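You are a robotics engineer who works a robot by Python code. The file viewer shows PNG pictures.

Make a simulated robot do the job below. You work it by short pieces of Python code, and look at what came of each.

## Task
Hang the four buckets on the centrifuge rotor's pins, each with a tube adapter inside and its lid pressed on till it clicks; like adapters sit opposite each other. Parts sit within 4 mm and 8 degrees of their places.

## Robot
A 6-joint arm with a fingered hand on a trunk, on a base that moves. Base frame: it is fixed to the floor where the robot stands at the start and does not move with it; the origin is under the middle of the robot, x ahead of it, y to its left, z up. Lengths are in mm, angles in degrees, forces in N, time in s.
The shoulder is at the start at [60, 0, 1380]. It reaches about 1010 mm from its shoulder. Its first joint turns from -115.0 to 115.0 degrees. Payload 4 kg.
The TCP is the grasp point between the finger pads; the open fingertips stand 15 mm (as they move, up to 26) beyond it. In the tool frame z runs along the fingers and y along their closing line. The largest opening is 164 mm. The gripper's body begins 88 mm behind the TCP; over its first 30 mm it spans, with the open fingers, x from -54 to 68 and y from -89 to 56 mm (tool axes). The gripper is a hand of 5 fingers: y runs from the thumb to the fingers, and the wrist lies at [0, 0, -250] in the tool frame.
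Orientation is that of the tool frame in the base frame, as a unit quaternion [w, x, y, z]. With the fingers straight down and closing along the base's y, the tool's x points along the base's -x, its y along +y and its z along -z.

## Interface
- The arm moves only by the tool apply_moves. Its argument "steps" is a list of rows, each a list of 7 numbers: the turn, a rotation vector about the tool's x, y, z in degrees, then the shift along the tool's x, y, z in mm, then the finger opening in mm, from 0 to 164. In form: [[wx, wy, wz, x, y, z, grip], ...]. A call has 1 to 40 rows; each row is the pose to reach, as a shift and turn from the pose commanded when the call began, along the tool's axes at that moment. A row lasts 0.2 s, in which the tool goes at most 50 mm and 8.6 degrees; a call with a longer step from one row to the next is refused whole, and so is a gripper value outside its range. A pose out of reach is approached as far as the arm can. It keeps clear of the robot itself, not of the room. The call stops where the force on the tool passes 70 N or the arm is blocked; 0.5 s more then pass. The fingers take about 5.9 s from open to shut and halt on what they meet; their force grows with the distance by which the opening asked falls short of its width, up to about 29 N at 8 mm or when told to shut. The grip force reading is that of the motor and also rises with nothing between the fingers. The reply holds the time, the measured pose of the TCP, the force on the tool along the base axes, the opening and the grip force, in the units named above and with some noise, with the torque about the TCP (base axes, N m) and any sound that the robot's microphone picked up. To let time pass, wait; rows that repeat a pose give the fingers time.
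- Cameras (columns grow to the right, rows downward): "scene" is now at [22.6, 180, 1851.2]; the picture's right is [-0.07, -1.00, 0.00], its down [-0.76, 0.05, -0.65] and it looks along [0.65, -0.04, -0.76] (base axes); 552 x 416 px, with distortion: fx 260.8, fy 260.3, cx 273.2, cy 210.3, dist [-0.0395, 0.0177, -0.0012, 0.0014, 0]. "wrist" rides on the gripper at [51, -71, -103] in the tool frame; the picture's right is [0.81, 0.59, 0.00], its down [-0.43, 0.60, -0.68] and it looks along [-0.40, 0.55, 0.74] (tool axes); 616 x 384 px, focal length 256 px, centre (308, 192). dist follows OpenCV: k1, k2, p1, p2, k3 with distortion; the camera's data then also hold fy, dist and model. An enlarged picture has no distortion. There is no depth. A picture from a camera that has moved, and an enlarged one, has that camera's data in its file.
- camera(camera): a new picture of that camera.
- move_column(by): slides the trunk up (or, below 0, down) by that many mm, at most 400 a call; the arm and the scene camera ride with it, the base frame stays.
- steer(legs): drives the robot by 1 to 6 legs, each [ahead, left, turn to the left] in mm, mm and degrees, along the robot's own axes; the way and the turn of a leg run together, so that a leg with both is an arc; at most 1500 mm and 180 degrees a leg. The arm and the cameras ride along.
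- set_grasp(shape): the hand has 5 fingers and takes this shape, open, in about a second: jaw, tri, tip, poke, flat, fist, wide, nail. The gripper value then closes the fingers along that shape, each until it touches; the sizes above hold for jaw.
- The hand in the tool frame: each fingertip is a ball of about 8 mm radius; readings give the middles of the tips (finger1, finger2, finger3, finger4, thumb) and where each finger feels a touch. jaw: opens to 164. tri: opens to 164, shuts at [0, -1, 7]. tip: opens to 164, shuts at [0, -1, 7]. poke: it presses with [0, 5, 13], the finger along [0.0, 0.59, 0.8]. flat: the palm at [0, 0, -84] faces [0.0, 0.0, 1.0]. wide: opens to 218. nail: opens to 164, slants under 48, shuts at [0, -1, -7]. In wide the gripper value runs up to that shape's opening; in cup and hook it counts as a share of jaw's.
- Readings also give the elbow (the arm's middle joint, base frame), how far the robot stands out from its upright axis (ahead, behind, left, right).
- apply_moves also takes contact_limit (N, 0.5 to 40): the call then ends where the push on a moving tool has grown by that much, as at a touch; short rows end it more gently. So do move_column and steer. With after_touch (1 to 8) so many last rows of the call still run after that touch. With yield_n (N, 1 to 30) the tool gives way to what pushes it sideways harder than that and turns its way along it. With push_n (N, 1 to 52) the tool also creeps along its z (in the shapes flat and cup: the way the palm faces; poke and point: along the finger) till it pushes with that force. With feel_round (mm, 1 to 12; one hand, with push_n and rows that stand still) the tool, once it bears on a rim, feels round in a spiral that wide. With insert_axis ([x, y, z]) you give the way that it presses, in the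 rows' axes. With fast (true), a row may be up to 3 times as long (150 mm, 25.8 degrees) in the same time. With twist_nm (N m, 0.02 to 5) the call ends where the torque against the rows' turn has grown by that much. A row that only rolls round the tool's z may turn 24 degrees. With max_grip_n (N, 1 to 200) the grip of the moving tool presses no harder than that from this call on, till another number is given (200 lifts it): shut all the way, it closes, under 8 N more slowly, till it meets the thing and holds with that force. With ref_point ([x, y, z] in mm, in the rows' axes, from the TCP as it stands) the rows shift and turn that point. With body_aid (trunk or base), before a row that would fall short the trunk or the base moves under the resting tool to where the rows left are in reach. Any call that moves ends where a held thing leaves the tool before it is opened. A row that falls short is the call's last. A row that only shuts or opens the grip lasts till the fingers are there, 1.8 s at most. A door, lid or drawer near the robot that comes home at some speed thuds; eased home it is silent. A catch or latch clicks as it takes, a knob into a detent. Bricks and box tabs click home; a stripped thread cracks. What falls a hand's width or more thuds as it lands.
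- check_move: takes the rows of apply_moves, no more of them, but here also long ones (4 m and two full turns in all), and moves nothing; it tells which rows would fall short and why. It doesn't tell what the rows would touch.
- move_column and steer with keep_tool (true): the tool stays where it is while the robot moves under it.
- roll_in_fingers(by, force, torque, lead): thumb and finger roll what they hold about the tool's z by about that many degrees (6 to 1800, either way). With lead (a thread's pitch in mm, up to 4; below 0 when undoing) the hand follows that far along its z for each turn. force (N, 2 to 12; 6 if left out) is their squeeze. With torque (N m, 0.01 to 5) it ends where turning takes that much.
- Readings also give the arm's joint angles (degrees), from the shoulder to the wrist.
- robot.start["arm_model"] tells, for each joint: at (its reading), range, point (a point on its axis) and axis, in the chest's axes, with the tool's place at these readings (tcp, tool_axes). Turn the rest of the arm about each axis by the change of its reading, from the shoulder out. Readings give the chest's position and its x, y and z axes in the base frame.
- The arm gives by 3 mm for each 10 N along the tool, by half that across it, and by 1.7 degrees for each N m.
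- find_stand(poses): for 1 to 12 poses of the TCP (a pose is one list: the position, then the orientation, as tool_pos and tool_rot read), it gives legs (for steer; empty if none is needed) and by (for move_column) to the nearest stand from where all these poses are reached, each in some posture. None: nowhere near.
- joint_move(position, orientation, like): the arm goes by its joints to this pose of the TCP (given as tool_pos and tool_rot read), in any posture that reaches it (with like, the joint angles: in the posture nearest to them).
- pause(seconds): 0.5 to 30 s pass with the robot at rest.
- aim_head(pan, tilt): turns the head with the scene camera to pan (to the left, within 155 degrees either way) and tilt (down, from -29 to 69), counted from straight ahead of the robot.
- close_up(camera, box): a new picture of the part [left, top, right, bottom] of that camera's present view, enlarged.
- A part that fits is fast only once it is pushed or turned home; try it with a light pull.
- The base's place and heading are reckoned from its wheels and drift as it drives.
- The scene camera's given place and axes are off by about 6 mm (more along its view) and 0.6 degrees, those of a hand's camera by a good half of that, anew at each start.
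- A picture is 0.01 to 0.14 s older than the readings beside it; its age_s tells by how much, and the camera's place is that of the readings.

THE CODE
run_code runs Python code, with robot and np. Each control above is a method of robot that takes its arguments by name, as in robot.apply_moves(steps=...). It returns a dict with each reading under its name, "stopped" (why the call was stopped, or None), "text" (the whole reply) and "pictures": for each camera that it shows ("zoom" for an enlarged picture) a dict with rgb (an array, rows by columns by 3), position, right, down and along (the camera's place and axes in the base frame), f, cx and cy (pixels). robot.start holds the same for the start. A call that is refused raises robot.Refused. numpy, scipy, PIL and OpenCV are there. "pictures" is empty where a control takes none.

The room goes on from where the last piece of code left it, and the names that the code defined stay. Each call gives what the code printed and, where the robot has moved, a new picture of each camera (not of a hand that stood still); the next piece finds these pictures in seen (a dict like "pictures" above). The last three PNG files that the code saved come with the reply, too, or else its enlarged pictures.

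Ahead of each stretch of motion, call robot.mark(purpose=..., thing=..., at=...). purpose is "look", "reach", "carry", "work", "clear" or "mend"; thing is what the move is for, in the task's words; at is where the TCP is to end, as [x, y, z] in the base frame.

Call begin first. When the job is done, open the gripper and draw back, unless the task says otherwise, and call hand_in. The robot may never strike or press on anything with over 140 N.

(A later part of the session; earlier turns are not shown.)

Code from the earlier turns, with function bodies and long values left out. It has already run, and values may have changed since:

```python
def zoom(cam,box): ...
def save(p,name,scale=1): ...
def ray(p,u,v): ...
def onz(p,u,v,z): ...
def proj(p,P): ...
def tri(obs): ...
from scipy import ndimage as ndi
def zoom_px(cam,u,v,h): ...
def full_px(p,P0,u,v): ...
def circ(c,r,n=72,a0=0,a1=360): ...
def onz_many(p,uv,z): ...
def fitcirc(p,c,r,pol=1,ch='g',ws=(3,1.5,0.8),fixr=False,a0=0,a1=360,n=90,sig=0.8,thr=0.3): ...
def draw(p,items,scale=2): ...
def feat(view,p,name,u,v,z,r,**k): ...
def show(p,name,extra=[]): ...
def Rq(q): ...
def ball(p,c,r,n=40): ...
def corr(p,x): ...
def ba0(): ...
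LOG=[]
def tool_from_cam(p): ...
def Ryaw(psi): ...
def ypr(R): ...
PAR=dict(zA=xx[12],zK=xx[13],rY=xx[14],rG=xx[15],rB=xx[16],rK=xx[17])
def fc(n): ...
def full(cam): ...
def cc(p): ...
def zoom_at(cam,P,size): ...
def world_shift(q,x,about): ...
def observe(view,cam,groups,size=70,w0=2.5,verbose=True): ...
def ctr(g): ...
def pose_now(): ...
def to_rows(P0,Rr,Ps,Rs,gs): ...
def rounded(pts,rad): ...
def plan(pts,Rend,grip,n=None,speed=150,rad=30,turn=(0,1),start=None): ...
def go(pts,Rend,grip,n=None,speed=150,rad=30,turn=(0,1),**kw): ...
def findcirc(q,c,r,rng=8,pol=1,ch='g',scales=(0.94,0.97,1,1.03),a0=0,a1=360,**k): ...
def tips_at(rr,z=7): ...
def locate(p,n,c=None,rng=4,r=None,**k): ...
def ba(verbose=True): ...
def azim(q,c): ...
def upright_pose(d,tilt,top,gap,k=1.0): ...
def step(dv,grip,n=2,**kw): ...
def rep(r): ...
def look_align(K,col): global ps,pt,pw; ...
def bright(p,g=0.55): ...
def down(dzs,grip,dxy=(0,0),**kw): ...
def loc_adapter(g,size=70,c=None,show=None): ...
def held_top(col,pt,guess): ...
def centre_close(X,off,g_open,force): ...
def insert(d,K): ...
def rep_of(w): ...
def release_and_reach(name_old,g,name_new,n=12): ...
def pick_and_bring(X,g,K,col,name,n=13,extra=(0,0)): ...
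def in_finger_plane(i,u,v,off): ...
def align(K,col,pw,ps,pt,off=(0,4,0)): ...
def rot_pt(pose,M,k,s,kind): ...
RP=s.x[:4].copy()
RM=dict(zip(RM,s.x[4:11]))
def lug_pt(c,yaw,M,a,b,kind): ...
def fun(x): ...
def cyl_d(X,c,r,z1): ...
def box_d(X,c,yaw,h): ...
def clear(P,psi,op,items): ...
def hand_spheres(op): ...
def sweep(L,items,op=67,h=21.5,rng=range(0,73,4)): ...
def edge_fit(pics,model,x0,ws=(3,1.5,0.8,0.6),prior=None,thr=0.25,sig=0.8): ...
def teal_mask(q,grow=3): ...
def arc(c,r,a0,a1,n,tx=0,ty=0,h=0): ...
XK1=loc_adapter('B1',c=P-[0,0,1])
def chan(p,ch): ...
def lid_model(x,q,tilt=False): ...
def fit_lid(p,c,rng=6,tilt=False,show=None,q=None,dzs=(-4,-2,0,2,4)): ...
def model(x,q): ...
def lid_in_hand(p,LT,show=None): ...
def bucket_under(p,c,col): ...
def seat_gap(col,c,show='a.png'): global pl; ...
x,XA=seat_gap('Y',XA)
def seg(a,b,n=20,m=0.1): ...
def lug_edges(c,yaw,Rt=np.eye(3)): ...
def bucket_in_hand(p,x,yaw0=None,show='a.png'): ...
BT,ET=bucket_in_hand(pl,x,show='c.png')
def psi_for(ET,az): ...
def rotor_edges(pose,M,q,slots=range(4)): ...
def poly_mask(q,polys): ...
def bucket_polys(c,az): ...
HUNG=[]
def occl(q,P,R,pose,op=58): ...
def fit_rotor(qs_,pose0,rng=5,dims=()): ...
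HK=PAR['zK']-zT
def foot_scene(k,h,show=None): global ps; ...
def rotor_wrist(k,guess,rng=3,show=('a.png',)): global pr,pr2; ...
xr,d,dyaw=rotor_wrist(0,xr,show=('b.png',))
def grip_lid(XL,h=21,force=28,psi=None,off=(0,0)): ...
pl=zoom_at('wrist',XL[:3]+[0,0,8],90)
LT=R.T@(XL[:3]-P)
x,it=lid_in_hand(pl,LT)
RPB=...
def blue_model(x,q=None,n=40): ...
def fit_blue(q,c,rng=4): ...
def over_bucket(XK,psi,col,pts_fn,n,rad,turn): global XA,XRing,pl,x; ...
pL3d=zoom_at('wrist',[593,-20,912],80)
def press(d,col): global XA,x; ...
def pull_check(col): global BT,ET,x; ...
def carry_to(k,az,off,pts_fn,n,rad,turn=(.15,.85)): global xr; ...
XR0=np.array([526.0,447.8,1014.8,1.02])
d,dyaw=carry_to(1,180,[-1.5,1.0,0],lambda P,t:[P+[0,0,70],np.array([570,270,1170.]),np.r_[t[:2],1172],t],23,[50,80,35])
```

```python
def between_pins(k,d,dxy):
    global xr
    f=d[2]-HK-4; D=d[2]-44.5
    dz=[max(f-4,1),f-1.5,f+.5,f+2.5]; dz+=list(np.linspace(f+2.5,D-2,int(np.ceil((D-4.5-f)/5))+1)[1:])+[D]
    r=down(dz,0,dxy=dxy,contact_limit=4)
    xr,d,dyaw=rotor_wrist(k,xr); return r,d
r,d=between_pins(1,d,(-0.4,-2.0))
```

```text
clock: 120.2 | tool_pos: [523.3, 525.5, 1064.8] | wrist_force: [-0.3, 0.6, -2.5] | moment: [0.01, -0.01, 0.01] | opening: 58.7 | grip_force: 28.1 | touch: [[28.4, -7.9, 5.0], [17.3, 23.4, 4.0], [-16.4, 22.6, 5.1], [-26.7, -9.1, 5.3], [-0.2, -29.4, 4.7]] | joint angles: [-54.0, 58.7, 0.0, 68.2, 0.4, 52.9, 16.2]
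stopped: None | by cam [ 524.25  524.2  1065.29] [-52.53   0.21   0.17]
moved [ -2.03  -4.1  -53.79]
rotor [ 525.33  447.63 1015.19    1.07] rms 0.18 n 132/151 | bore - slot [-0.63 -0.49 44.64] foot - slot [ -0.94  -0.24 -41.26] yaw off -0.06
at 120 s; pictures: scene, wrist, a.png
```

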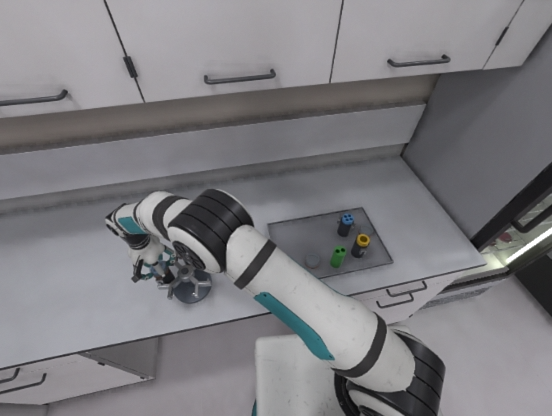

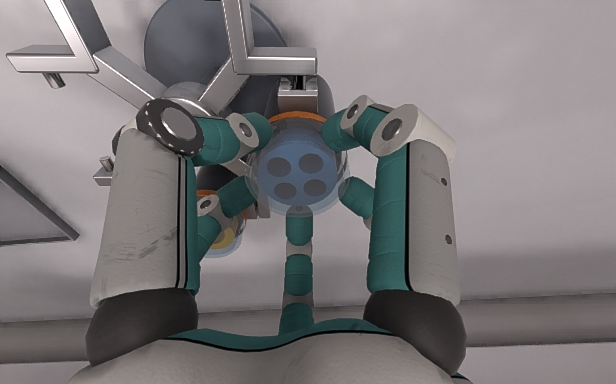

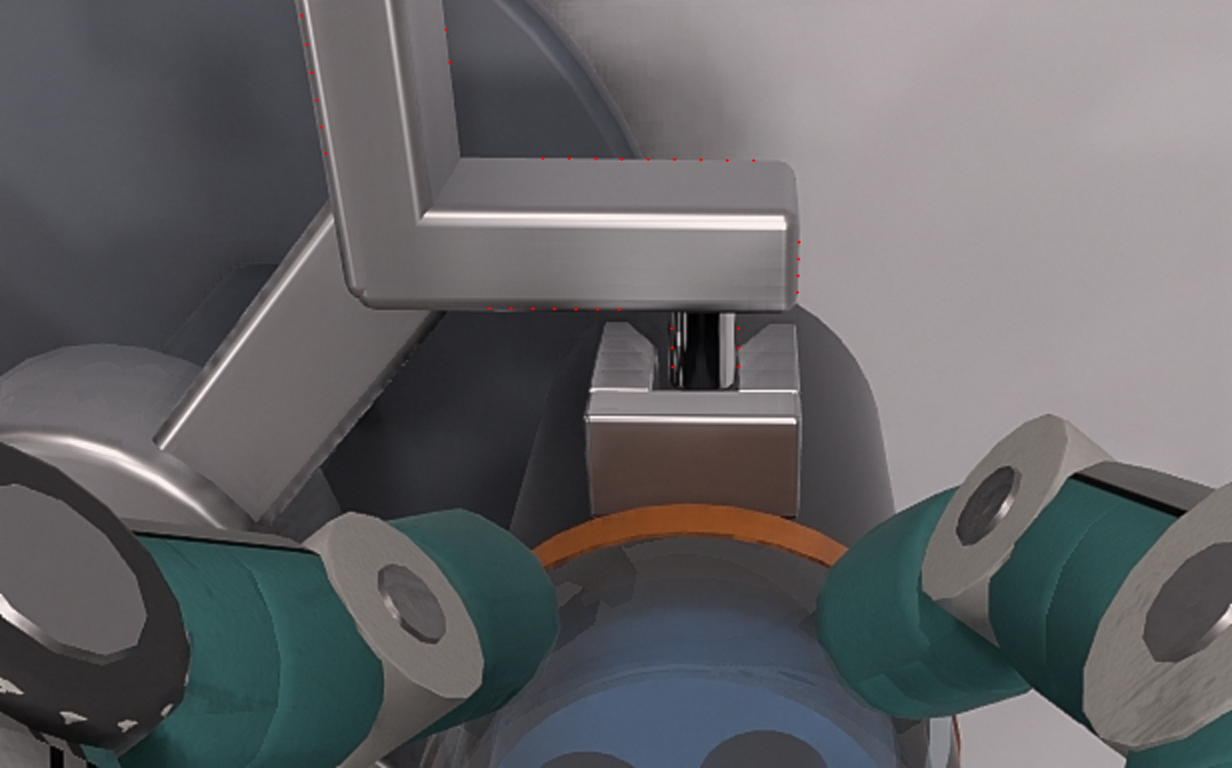

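```python
def hang(k,d,dxy,col):
    global xr,pl
    D=d[2]-23
    r=down([3,8,13,D-4.5,D-2.5,D-1,D,D+1,D+2,D+3,D+4,D+5],0,dxy=dxy,contact_limit=3)
    xr,d,dyaw=rotor_wrist(k,xr)
    if not (r['stopped'] and 20<d[2]<26): print('NOT SEATED?'); return False
    P,R=pose_now(); robot.mark(purpose='clear',thing='bucket',at=(P+[0,0,40]).tolist())
    r=robot.apply_moves(steps=[[0,0,0,0,0,0,70]]); P,R=rep(r)
    pl=zoom_at('wrist',P-[0,0,28],95); q=cc(pl); c=P+R@BT+[0,0,13]
    if col=='Y': f=findcirc(q,c,PAR['rY'],rng=4,scales=(.98,1,1.02)); X=q['position']+(f['c']-q['position'])*PAR['rY']/f['r']
    else: X,_,_=fit_blue(q,c)
    xr,d,dyaw=rotor_wrist(k,xr); print('adapter top - slot',X-rot_pt(xr,RM,k,0,'mid')); HUNG.append(k); return True
ok=hang(1,d,(0.3,0.4),'B')
```

```text
clock: 122.6 | tool_pos: [524.1, 525.2, 1045.6] | wrist_force: [1.0, -0.6, -0.9] | moment: [-0.06, -0.02, -0.01] | opening: 58.7 | grip_force: 28.1 | touch: [[29.2, -8.4, 5.1], [16.7, 22.8, 4.3], [-16.2, 23.0, 5.1], [-27.4, -8.5, 5.0], [0.0, -29.8, 5.7]] | joint angles: [-54.0, 61.0, 0.0, 67.3, 0.4, 51.5, 16.2] | stopped in row 9: the force on the tool changed by as much as was asked; the commanded pose now lies on the row's line, as far along as the tool got
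stopped: stopped in row 9: the force on the tool changed by as much as was asked; the commanded pose now lies on the row's line, as far along as the tool got | by cam [ 525.99  524.2  1045.3 ] [-52.44   0.07   0.26]
moved [  1.74  -0.01 -19.99]
rotor [ 527.39  447.71 1016.3     1.11] rms 0.14 n 122/165 | bore - slot [-0.86 -0.56 23.54] foot - slot [ -0.96  -0.17 -62.36] yaw off -0.02
clock: 124.2 | tool_pos: [523.2, 523.9, 1043.3] | wrist_force: [-0.2, -0.3, -0.5] | mean force: [-0.1, 0.37, 0.4] | moment: [-0.02, 0.0, 0.03] | opening: 69.0 | grip_force: 0.0 | joint angles: [-54.0, 60.9, 0.0, 67.4, 0.4, 51.4, 16.2]
stopped: None | by cam [ 524.52  524.24 1045.05] [-52.52   0.11   0.29]
rotor [ 525.65  448.38 1016.2     1.08] rms 0.13 n 111/147 | bore - slot [-0.64 -1.16 23.49] foot - slot [ -0.8   -0.71 -62.41] yaw off -0.05
adapter top - slot [-0.18 -0.75 35.88]
at 125 s; pictures: scene, wrist, a.png
```

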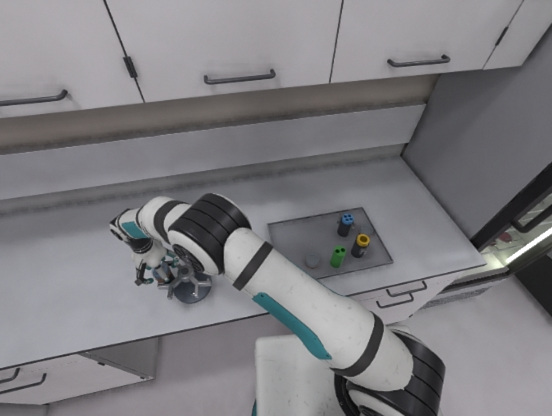

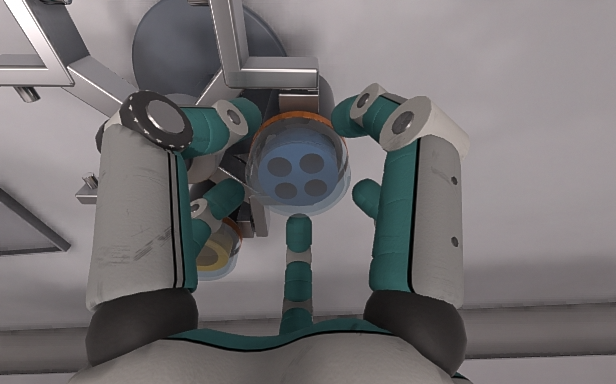

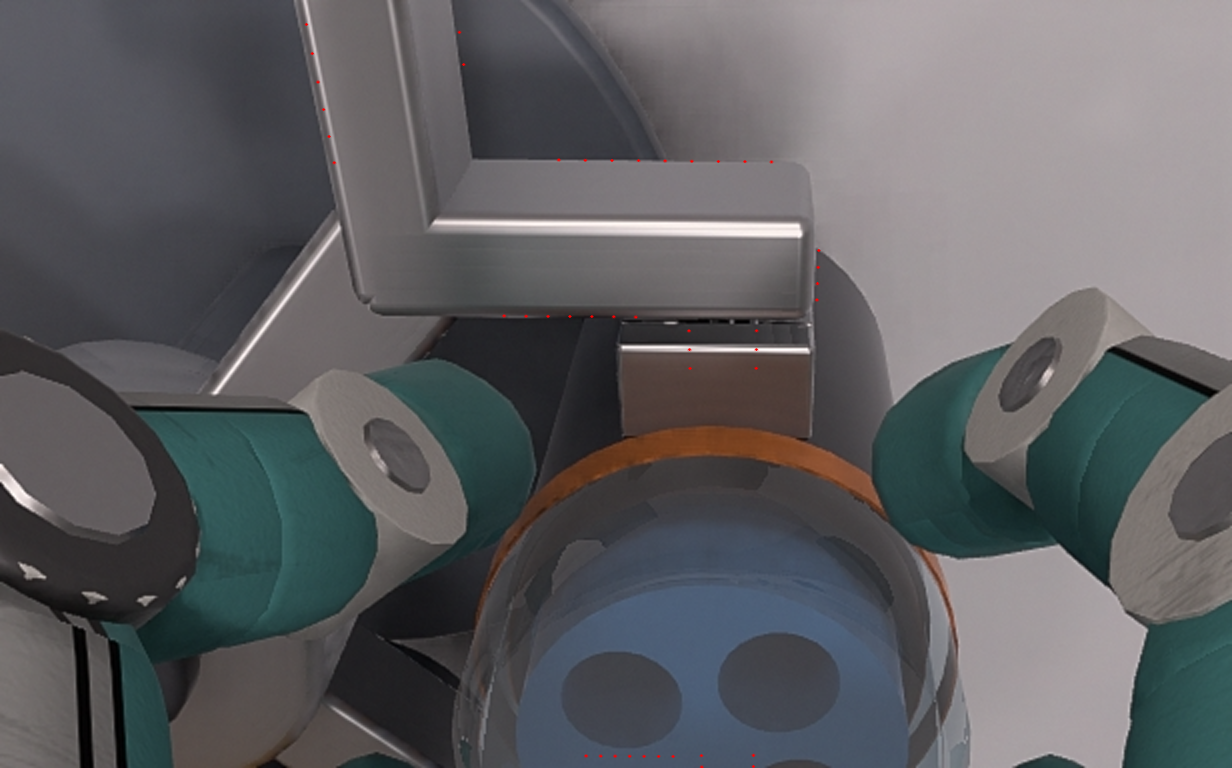

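```python
P,R=pose_now(); tgt=np.array([591.8,-18.8,951.])
robot.mark(purpose='reach',thing='lid',at=[591.8,-18.8,928.])
r=go([P+[0,0,68],np.r_[tgt[:2],1095.],tgt],Ryaw(-44),68,n=20,rad=[35,75],turn=(.1,.7))
pl=zoom_at('wrist',[592,-19,912],90); XL=fit_lid(pl,[592,-19,907],show='a.png')
ps=zoom_at('scene',RP[:3],220); save(ps,'b.png',2)
```

```text
clock: 130.0 | tool_pos: [589.6, -17.6, 952.1] | wrist_force: [-0.6, -0.1, -0.1] | moment: [0.02, 0.03, -0.01] | opening: 67.1 | grip_force: 0.0 | joint angles: [-0.2, 50.3, 0.0, 111.7, 0.1, 18.0, -45.9]
stopped: None | by cam [589.18 -18.53 952.6 ] [-43.99   0.02   0.08]
rows 24 miss [-2.62  0.27  1.6 ]
lid [590.72 -20.33 908.26] minus TCP [  1.53  -1.8  -44.34] rms 0.06 n 140/140
at 130 s; pictures: scene, wrist, a.png, b.png
```

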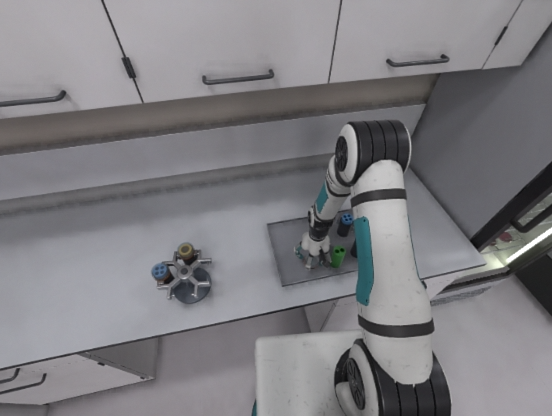

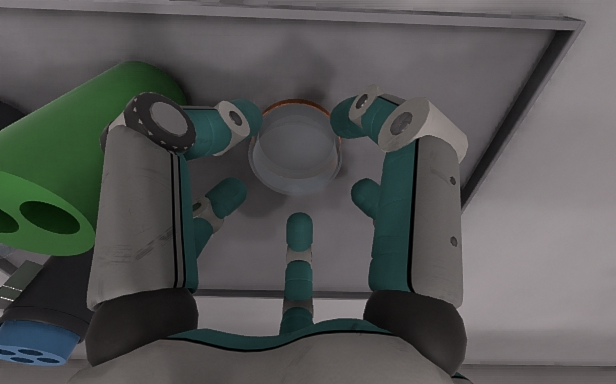

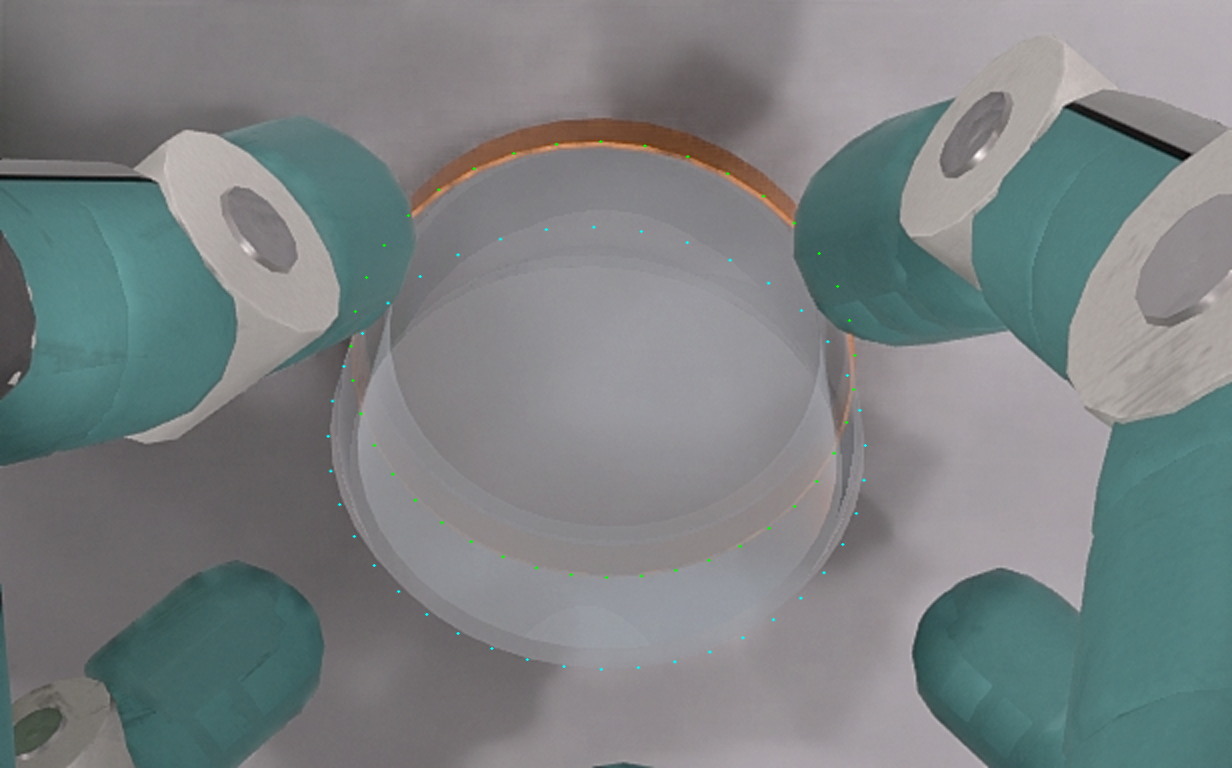

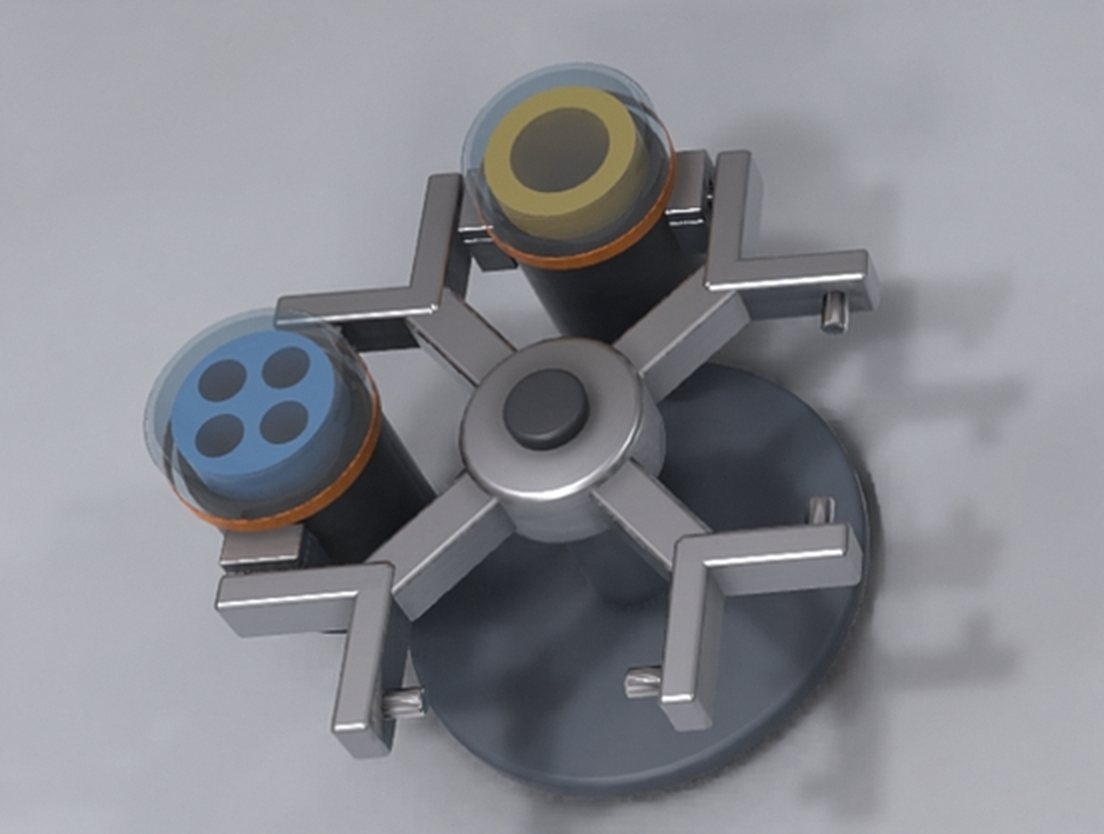

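```python
def take_lid(XL,psi,h=21,off=(0,0)):
    global LT,pl
    r=grip_lid(XL,h=h,psi=psi,off=off)
    P,R=pose_now(); pl=zoom_at('wrist',XL[:3]+[0,0,8],90); X=fit_lid(pl,XL[:3],tilt=True,rng=3); LT=R.T@(X[:3]-P)
    x,it=lid_in_hand(pl,LT); save(draw(bright(pl,.75),it),'b.png')
    return 54<r['opening']<61 and r['grip_force']>20 and np.abs(x[3:]).max()<2
assert take_lid(XL,-44)
XK3=np.array([725.3,-179.8])
d=over_bucket(XK3,-4.5,'B',lambda P,t:[np.r_[P[:2],1060],t+[0,0,26],t],17,[32,24],(.36,.95))
```

```text
clock: 132.9 | tool_pos: [591.1, -18.4, 926.7] | wrist_force: [-0.6, -0.7, -0.5] | moment: [0.0, 0.02, -0.03] | opening: 54.9 | grip_force: 28.3 | touch: [[26.8, -8.6, 5.4], [18.2, 25.7, 5.5], [-17.1, 24.7, 4.7], [-25.3, -7.1, 5.0], [0.1, -27.8, 4.4]] | joint angles: [-0.1, 54.1, 0.0, 109.4, 0.1, 16.5, -46.0]
stopped: None | by cam [593.12 -19.45 927.39] [-44.02   0.    -0.02]
lid [594.27 -17.85 907.09  -0.73  -0.2 ] minus TCP [  1.15   1.59 -20.3 ] rms 0.11 n 106/114
lid in hand [ 0.45  1.8  20.05] tilt [-0.97 -0.03] tool tilt [-0.02  0.  ] rms 0.09 n 186/195
clock: 136.8 | tool_pos: [724.9, -183.0, 1033.7] | wrist_force: [0.0, -0.2, 0.2] | moment: [0.01, -0.01, 0.02] | opening: 54.6 | grip_force: 28.2 | touch: [[27.1, -9.5, 5.1], [17.1, 25.5, 5.8], [-16.6, 24.7, 4.9], [-26.0, -7.7, 5.6], [-0.3, -26.7, 4.8]] | joint angles: [15.3, 54.5, 0.0, 82.3, -0.2, 43.3, -100.7]
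stopped: None | by cam [ 724.84 -183.99 1034.02] [-4.44  0.21 -0.06]
rows 17 miss [-0.59 -2.22  0.42]
lid in hand [ 0.39  1.95 20.09] tilt [-0.45 -0.15] tool tilt [-0.06  0.21] rms 0.09 n 188/192
adapter top [ 725.09 -180.32 1009.13] -TCP [  0.34   3.57 -25.  ] 0.07 ring-adapter [-0.41 -0.28] 0.05 71
lid - seat [-0.14 -1.35 25.39] [-0.24 -1.34 25.6 ]
at 138 s; pictures: scene, wrist, b.png, a.png
```

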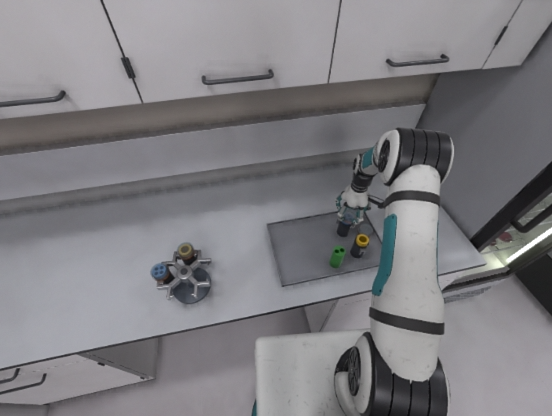

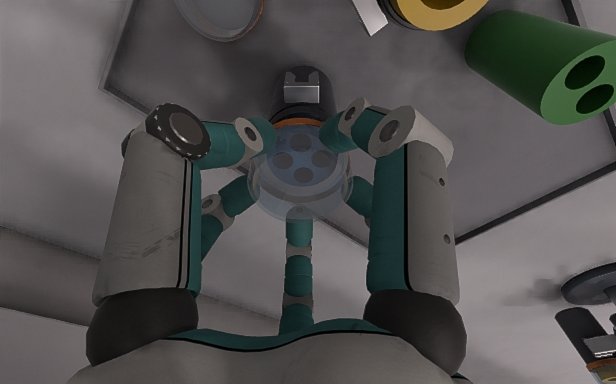

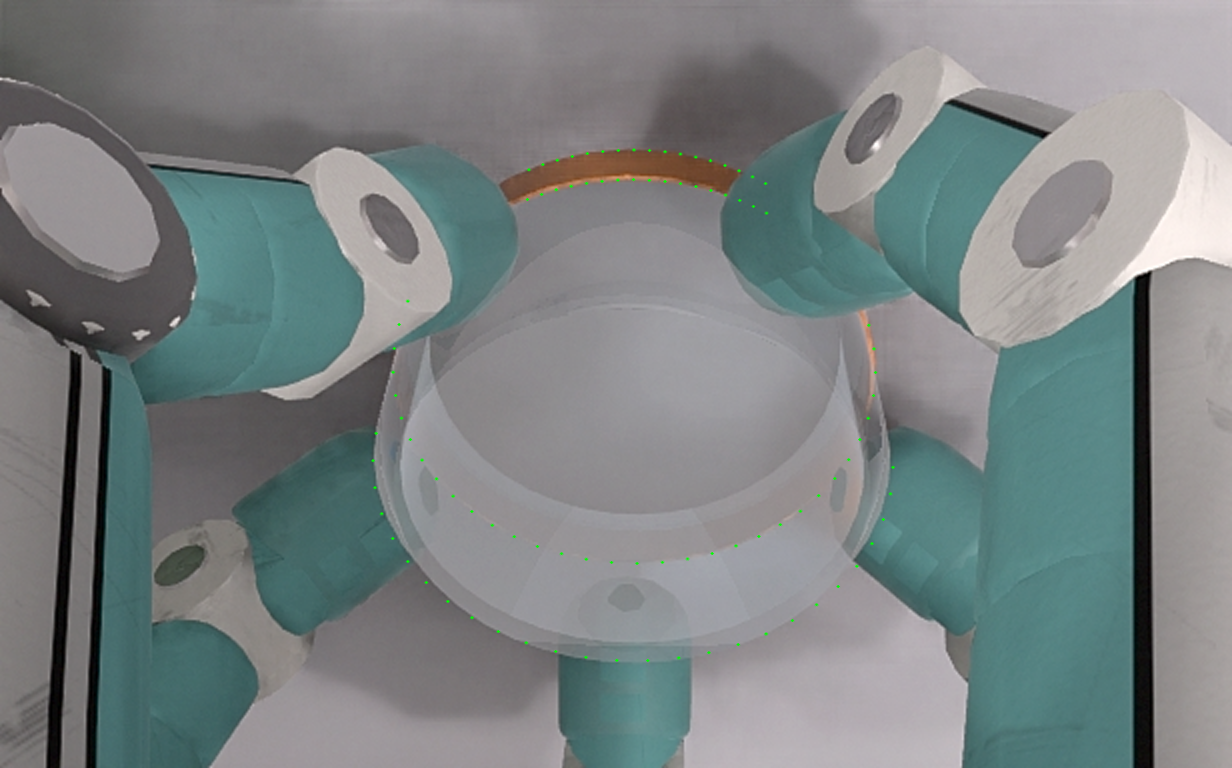

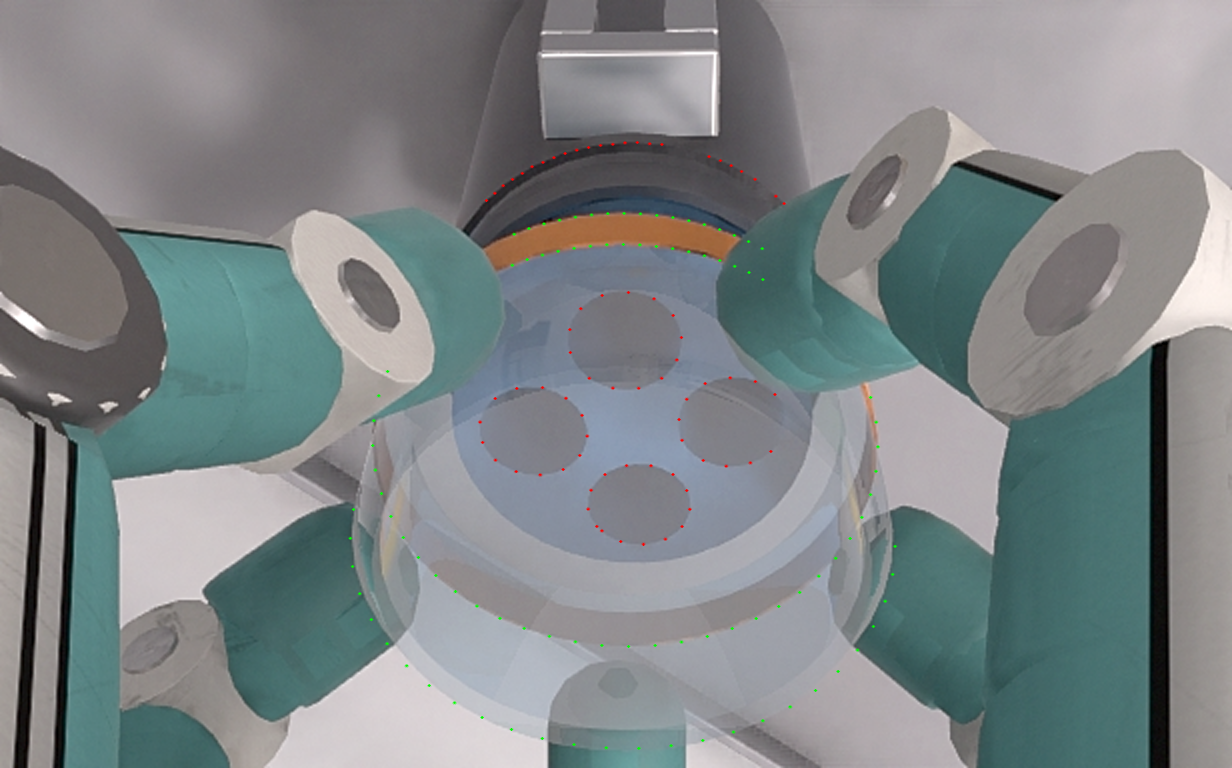

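```python
def approach_neck(d,col):
    global x,XA
    off=XRing[:2]-XA[:2]
    r=step([-0.9*d[0],-0.9*d[1],-(d[2]-12)],0,n=3)
    x,XA=seat_gap(col,XA); d2=x[:3]-(XA+[off[0],off[1],-20.7]); print('now',d2); return d2
def press(d,col):
    global x,XA
    P,R=pose_now(); g=d[2]
    robot.mark(purpose='work',thing='lid',at=(P-d).tolist())
    r=down([z for z in [g-20,g-15,g-11,g-8.5,g-6.5,g-5,g-3.5,g-2,g-.8,g+.4,g+1.5,g+2.5,g+3.5,g+4.5,g+5.5,g+6.5,g+7.5] if z>0.5],0,dxy=-0.7*d[:2],contact_limit=12)
    x,XA=seat_gap(col,XA); return r
d=approach_neck(d,'B')
if np.linalg.norm(d[:2])<1.3: r=press(d,'B')
```

```text
clock: 142.9 | tool_pos: [723.8, -180.8, 1019.7] | wrist_force: [0.3, -0.5, -0.5] | moment: [0.0, -0.02, -0.05] | opening: 54.1 | grip_force: 27.8 | touch: [[27.1, -8.0, 4.7], [17.5, 25.4, 5.5], [-17.2, 24.8, 4.9], [-26.0, -8.4, 4.7], [0.4, -26.9, 4.8]] | joint angles: [15.1, 55.9, 0.0, 82.0, -0.2, 42.2, -100.5]
stopped: None | by cam [ 724.9  -181.58 1020.51] [-4.41  0.22 -0.07]
moved [  0.15   2.32 -13.62]
lid in hand [ 0.48  1.97 20.05] tilt [-0.25  0.05] tool tilt [-0.07  0.19] rms 0.08 n 190/193
adapter top [ 725.95 -179.74 1008.51] lid bottom - seat [-1.3   0.03 12.87]
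now [-0.89  0.31 12.87]
clock: 148.6 | tool_pos: [724.4, -182.4, 1008.1] | wrist_force: [-0.6, -0.8, 2.1] | moment: [-0.02, 0.03, 0.01] | opening: 53.6 | grip_force: 28.4 | touch: [[26.5, -9.4, 4.7], [17.8, 25.3, 5.7], [-16.9, 24.6, 5.3], [-27.0, -8.6, 4.9], [0.6, -27.4, 7.1]] | joint angles: [15.1, 57.4, 0.0, 81.0, -0.2, 41.6, -100.5] | heard: snap | stopped in row 13: the force on the tool changed by as much as was asked; the commanded pose now lies on the row's line, as far along as the tool got
stopped: stopped in row 13: the force on the tool changed by as much as was asked; the commanded pose now lies on the row's line, as far along as the tool got | by cam [ 726.04 -182.18 1009.16] [-4.4   0.12 -0.19]
moved [  1.    -0.5  -11.57]
lid in hand [ 0.45  2.08 20.23] tilt [ 0.02 -0.17] tool tilt [-0.18  0.12] rms 0.10 n 138/145
adapter top [ 726.25 -179.56 1008.52] lid bottom - seat [-0.56 -0.54  1.12]
at 149 s; pictures: scene, wrist, a.png
```

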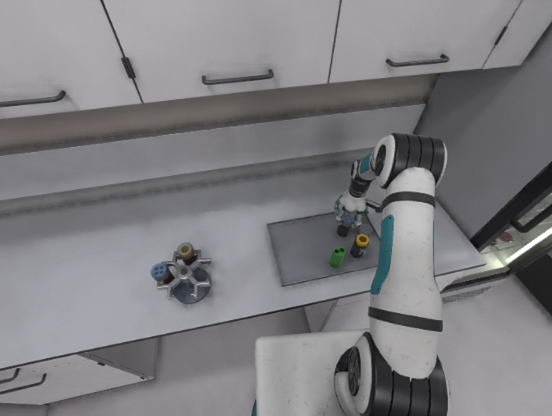

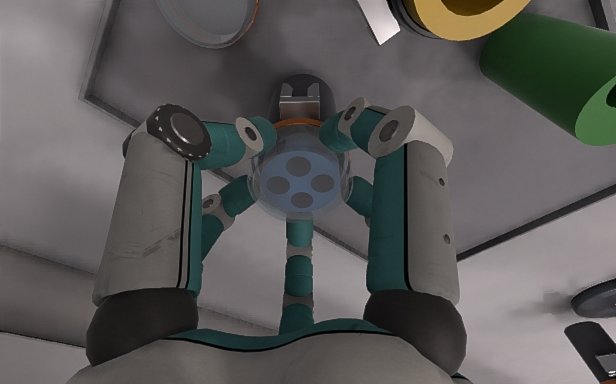

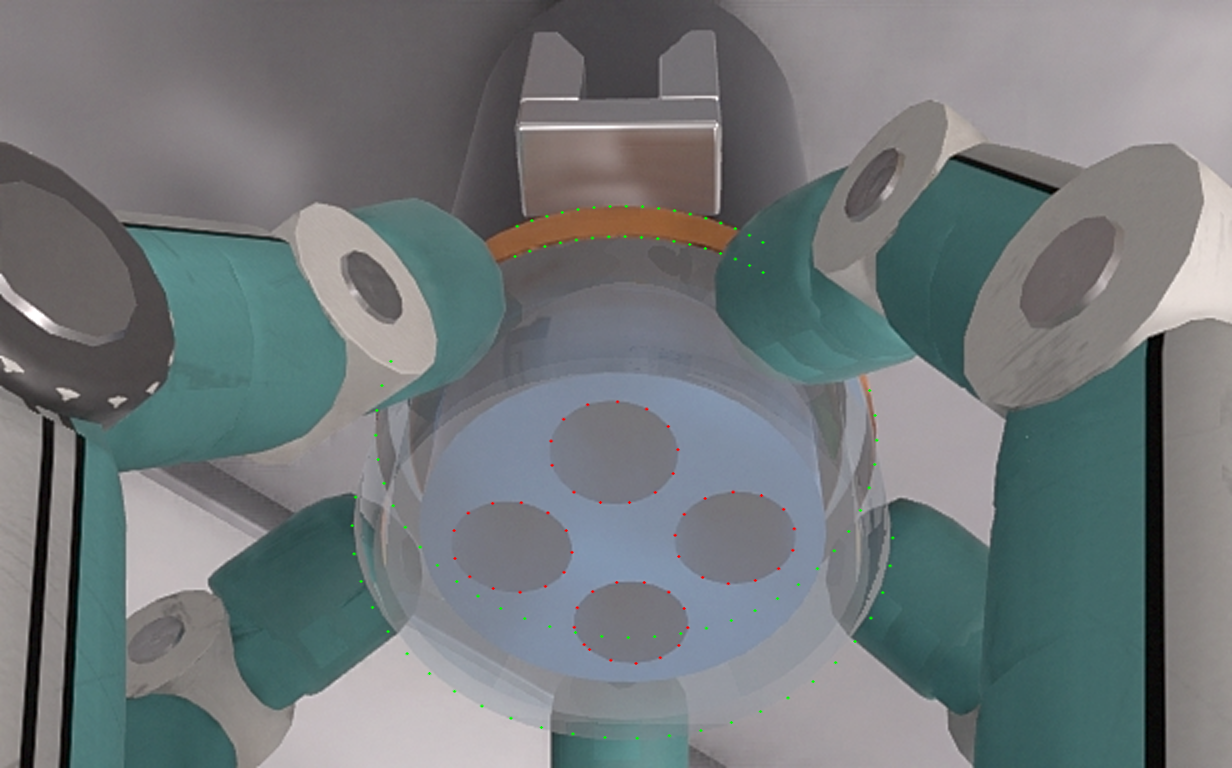

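```python
print(pull_check('B')); print(LOG[-1]['fingertips'])
```

```text
clock: 150.3 | tool_pos: [725.5, -182.6, 1019.9] | wrist_force: [-1.0, 0.5, -2.6] | moment: [-0.05, 0.0, -0.01] | opening: 53.6 | grip_force: 27.7 | touch: [[27.1, -8.9, 5.7], [16.3, 25.3, 6.4], [-17.0, 25.3, 5.0], [-27.8, -8.0, 5.2], [0.1, -27.2, 6.7]] | joint angles: [15.1, 56.0, 0.0, 81.7, -0.2, 42.3, -100.6]
stopped: None | by cam [ 725.43 -182.36 1020.98] [-4.32  0.2  -0.11]
moved [-0.58 -0.22 11.81]
lid in hand [ 0.37  2.18 20.49] tilt [ 0.18 -0.29] tool tilt [-0.11  0.2 ] rms 0.09 n 138/145
adapter top [ 725.74 -179.78 1020.15] lid bottom - seat [-0.58 -0.42  1.04]
hook yaw -129.67 dz 1.56 bore centre in tool [ 0.39  2.17 13.13] rms 0.11 n 99/105
True
[[31.0, -8.9, 4.8], [20.5, 28.4, 6.3], [-20.3, 28.1, 5.4], [-31.3, -9.7, 4.9], [-0.5, -31.1, 5.9]]
at 150 s; pictures: scene, wrist, a.png, c.png
```

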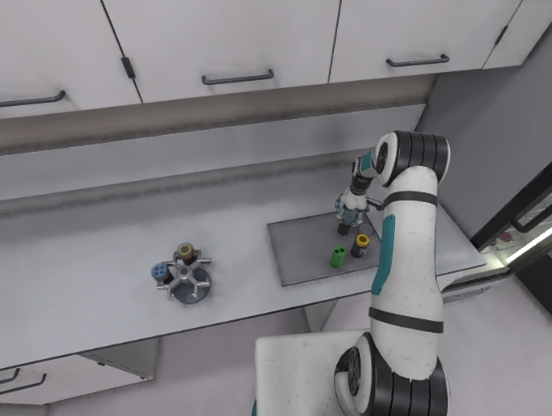

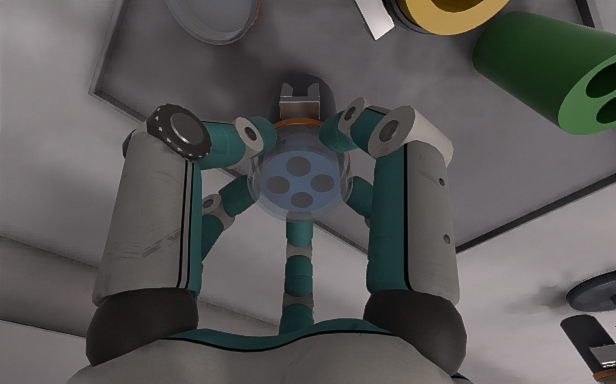

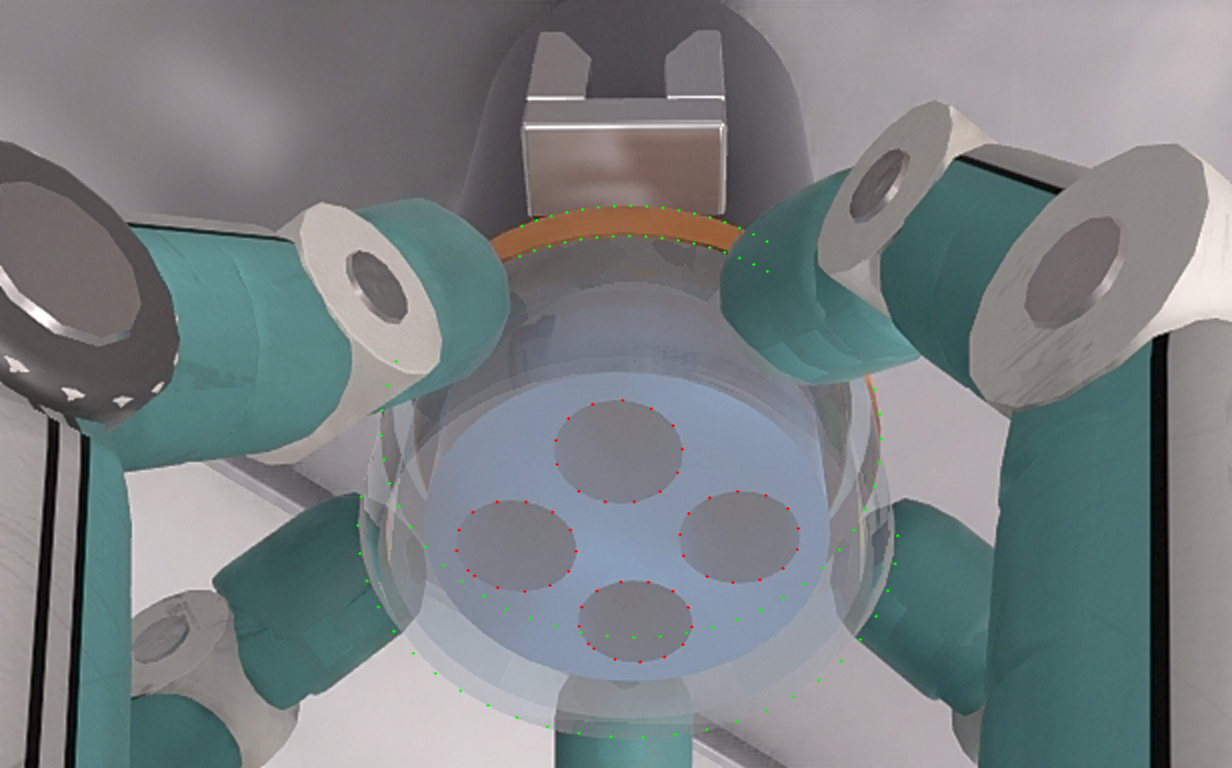

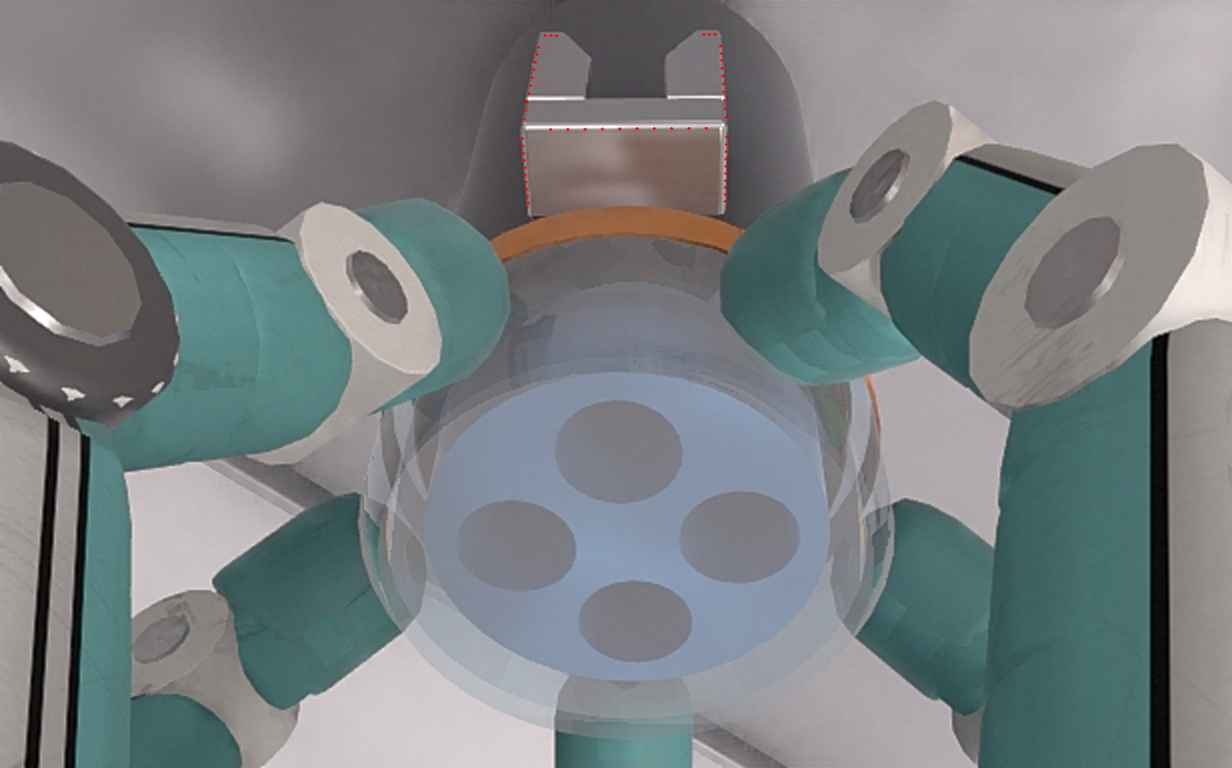

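```python
WS=zoom_px('wrist',590,345,70)
d,dyaw=carry_to(3,180,[0.5,-2.0,0.5],lambda P,t:[P+[0,0,55],np.array([620,110,1150.]),np.r_[t[:2],1152],t],24,[45,90,28])
```

```text
-53.61683256895901 [ 526.36  367.23 1115.34] every row is in reach
clock: 155.6 | tool_pos: [528.8, 369.3, 1115.6] | wrist_force: [0.4, 0.1, -3.6] | moment: [0.0, 0.04, -0.03] | opening: 53.6 | grip_force: 27.9 | touch: [[26.5, -8.5, 4.9], [16.9, 24.3, 5.9], [-16.7, 24.9, 5.4], [-27.3, -7.5, 5.0], [-0.1, -27.2, 6.2]] | joint angles: [-44.3, 38.1, 0.0, 98.5, 0.0, 43.1, 8.1]
stopped: None | by cam [ 529.14  368.12 1114.26] [-53.96  -0.11   0.06]
rows 24 miss [ 2.78  0.9  -1.07]
rotor [ 525.34  444.6  1014.88    0.96] rms 0.14 n 110/124 | bore - slot [ 4.05  2.1  96.26] foot - slot [ 4.21  2.19 10.35] yaw off -0.27
scene: foot - slot [ 3.43  2.7  10.35] 0.05 63
at 156 s; pictures: scene, wrist, a.png, b.png
```

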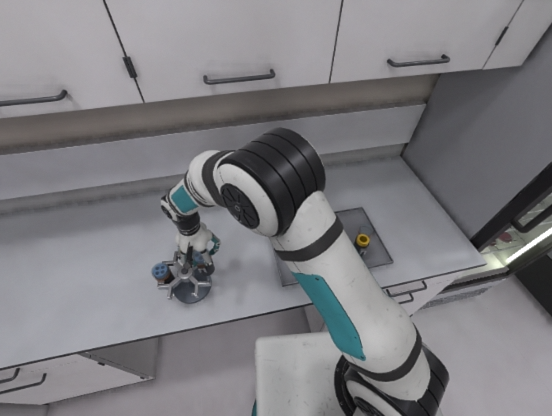

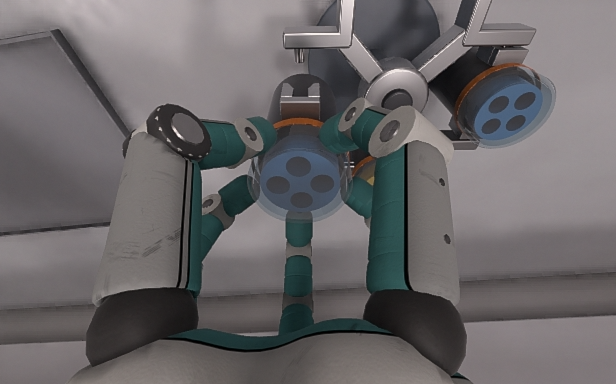

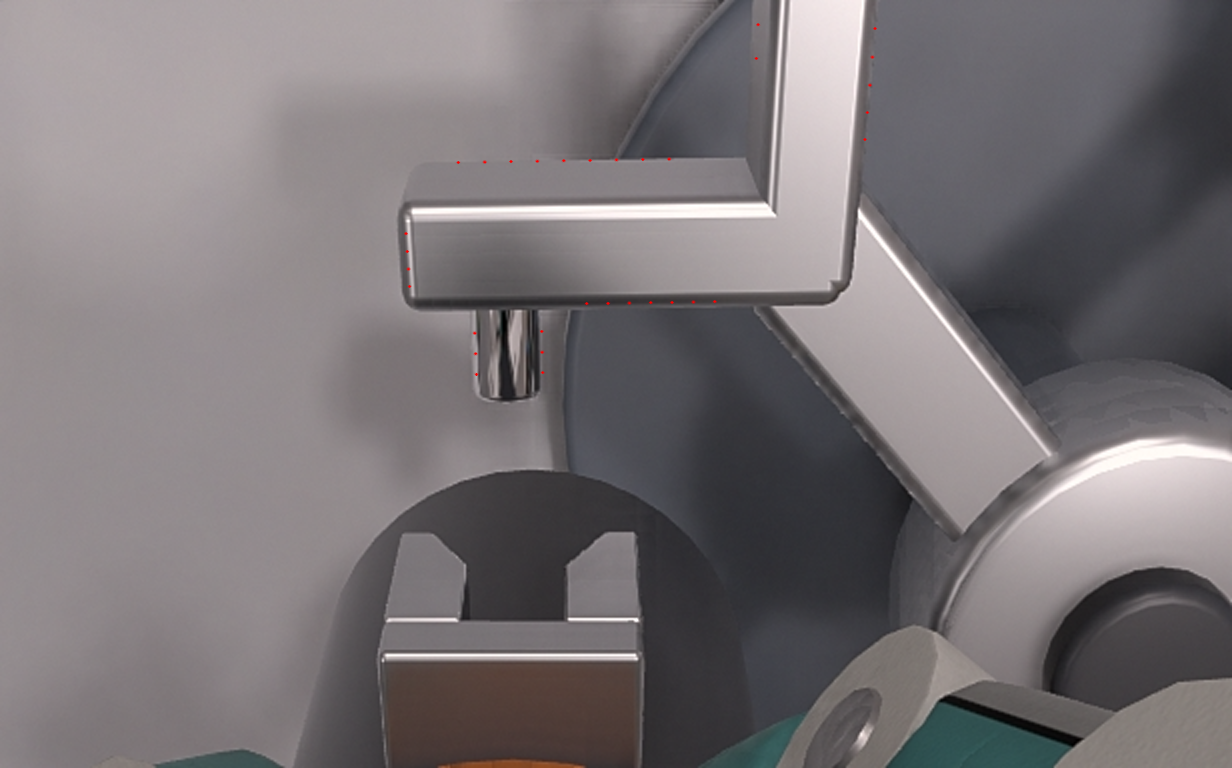

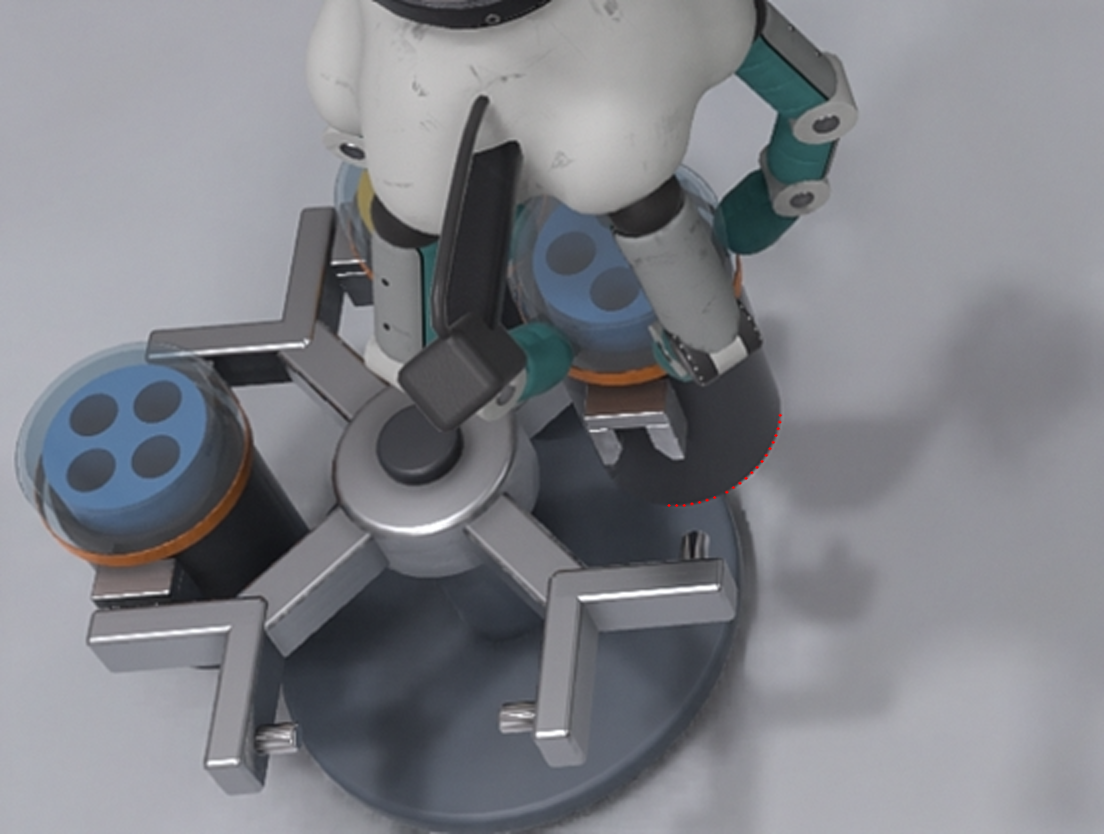

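```python
pH1=zoom_at('wrist',rot_pt(xr,RM,1,0,'mid')+[-5,0,15],110)
r=step([-3.7,-2.4,-3],0,n=2)
xr,d,dyaw=rotor_wrist(3,xr); fs=foot_scene(3,d[2]-HK,'b.png')
lat=(d[0]+fs[0])/2
if abs(lat)<1.6: r,d=between_pins(3,d,(-0.8*lat,-0.8*(d[1]+fs[1])/2))
```

```text
clock: 156.4 | tool_pos: [524.9, 367.9, 1112.0] | wrist_force: [0.2, -0.3, -3.0] | moment: [0.01, 0.02, 0.0] | opening: 53.6 | grip_force: 27.8 | touch: [[27.1, -8.7, 4.6], [16.3, 25.3, 6.7], [-17.1, 25.4, 4.9], [-27.2, -8.5, 5.8], [0.2, -26.7, 6.4]] | joint angles: [-44.3, 37.9, 0.0, 99.4, 0.0, 42.5, 8.2]
stopped: None | by cam [ 525.91  366.71 1110.82] [-53.91  -0.15   0.01]
moved [-3.23 -1.42 -3.44]
rotor [ 525.49  444.72 1014.71    1.03] rms 0.13 n 121/141 | bore - slot [ 0.59  0.55 92.99] foot - slot [0.81 0.56 7.08] yaw off -0.28
scene: foot - slot [0.64 0.76 7.08] 0.05 63
clock: 159.8 | tool_pos: [524.1, 366.0, 1062.1] | wrist_force: [0.3, 0.2, -3.2] | moment: [-0.01, 0.01, 0.0] | opening: 53.6 | grip_force: 28.2 | touch: [[26.9, -9.3, 5.1], [16.9, 25.1, 5.5], [-17.1, 24.7, 5.1], [-26.5, -7.6, 6.3], [0.0, -27.7, 5.9]] | joint angles: [-44.3, 43.2, 0.0, 99.0, 0.0, 37.5, 8.1]
stopped: None | by cam [ 524.95  365.76 1062.67] [-53.85  -0.11   0.1 ]
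moved [ -0.97  -0.95 -48.16]
rotor [ 525.46  445.44 1015.19    1.08] rms 0.14 n 81/104 | bore - slot [-0.42 -1.1  44.35] foot - slot [ -0.25  -0.96 -41.55] yaw off -0.27
at 161 s; pictures: scene, wrist, b.png, a.png
```

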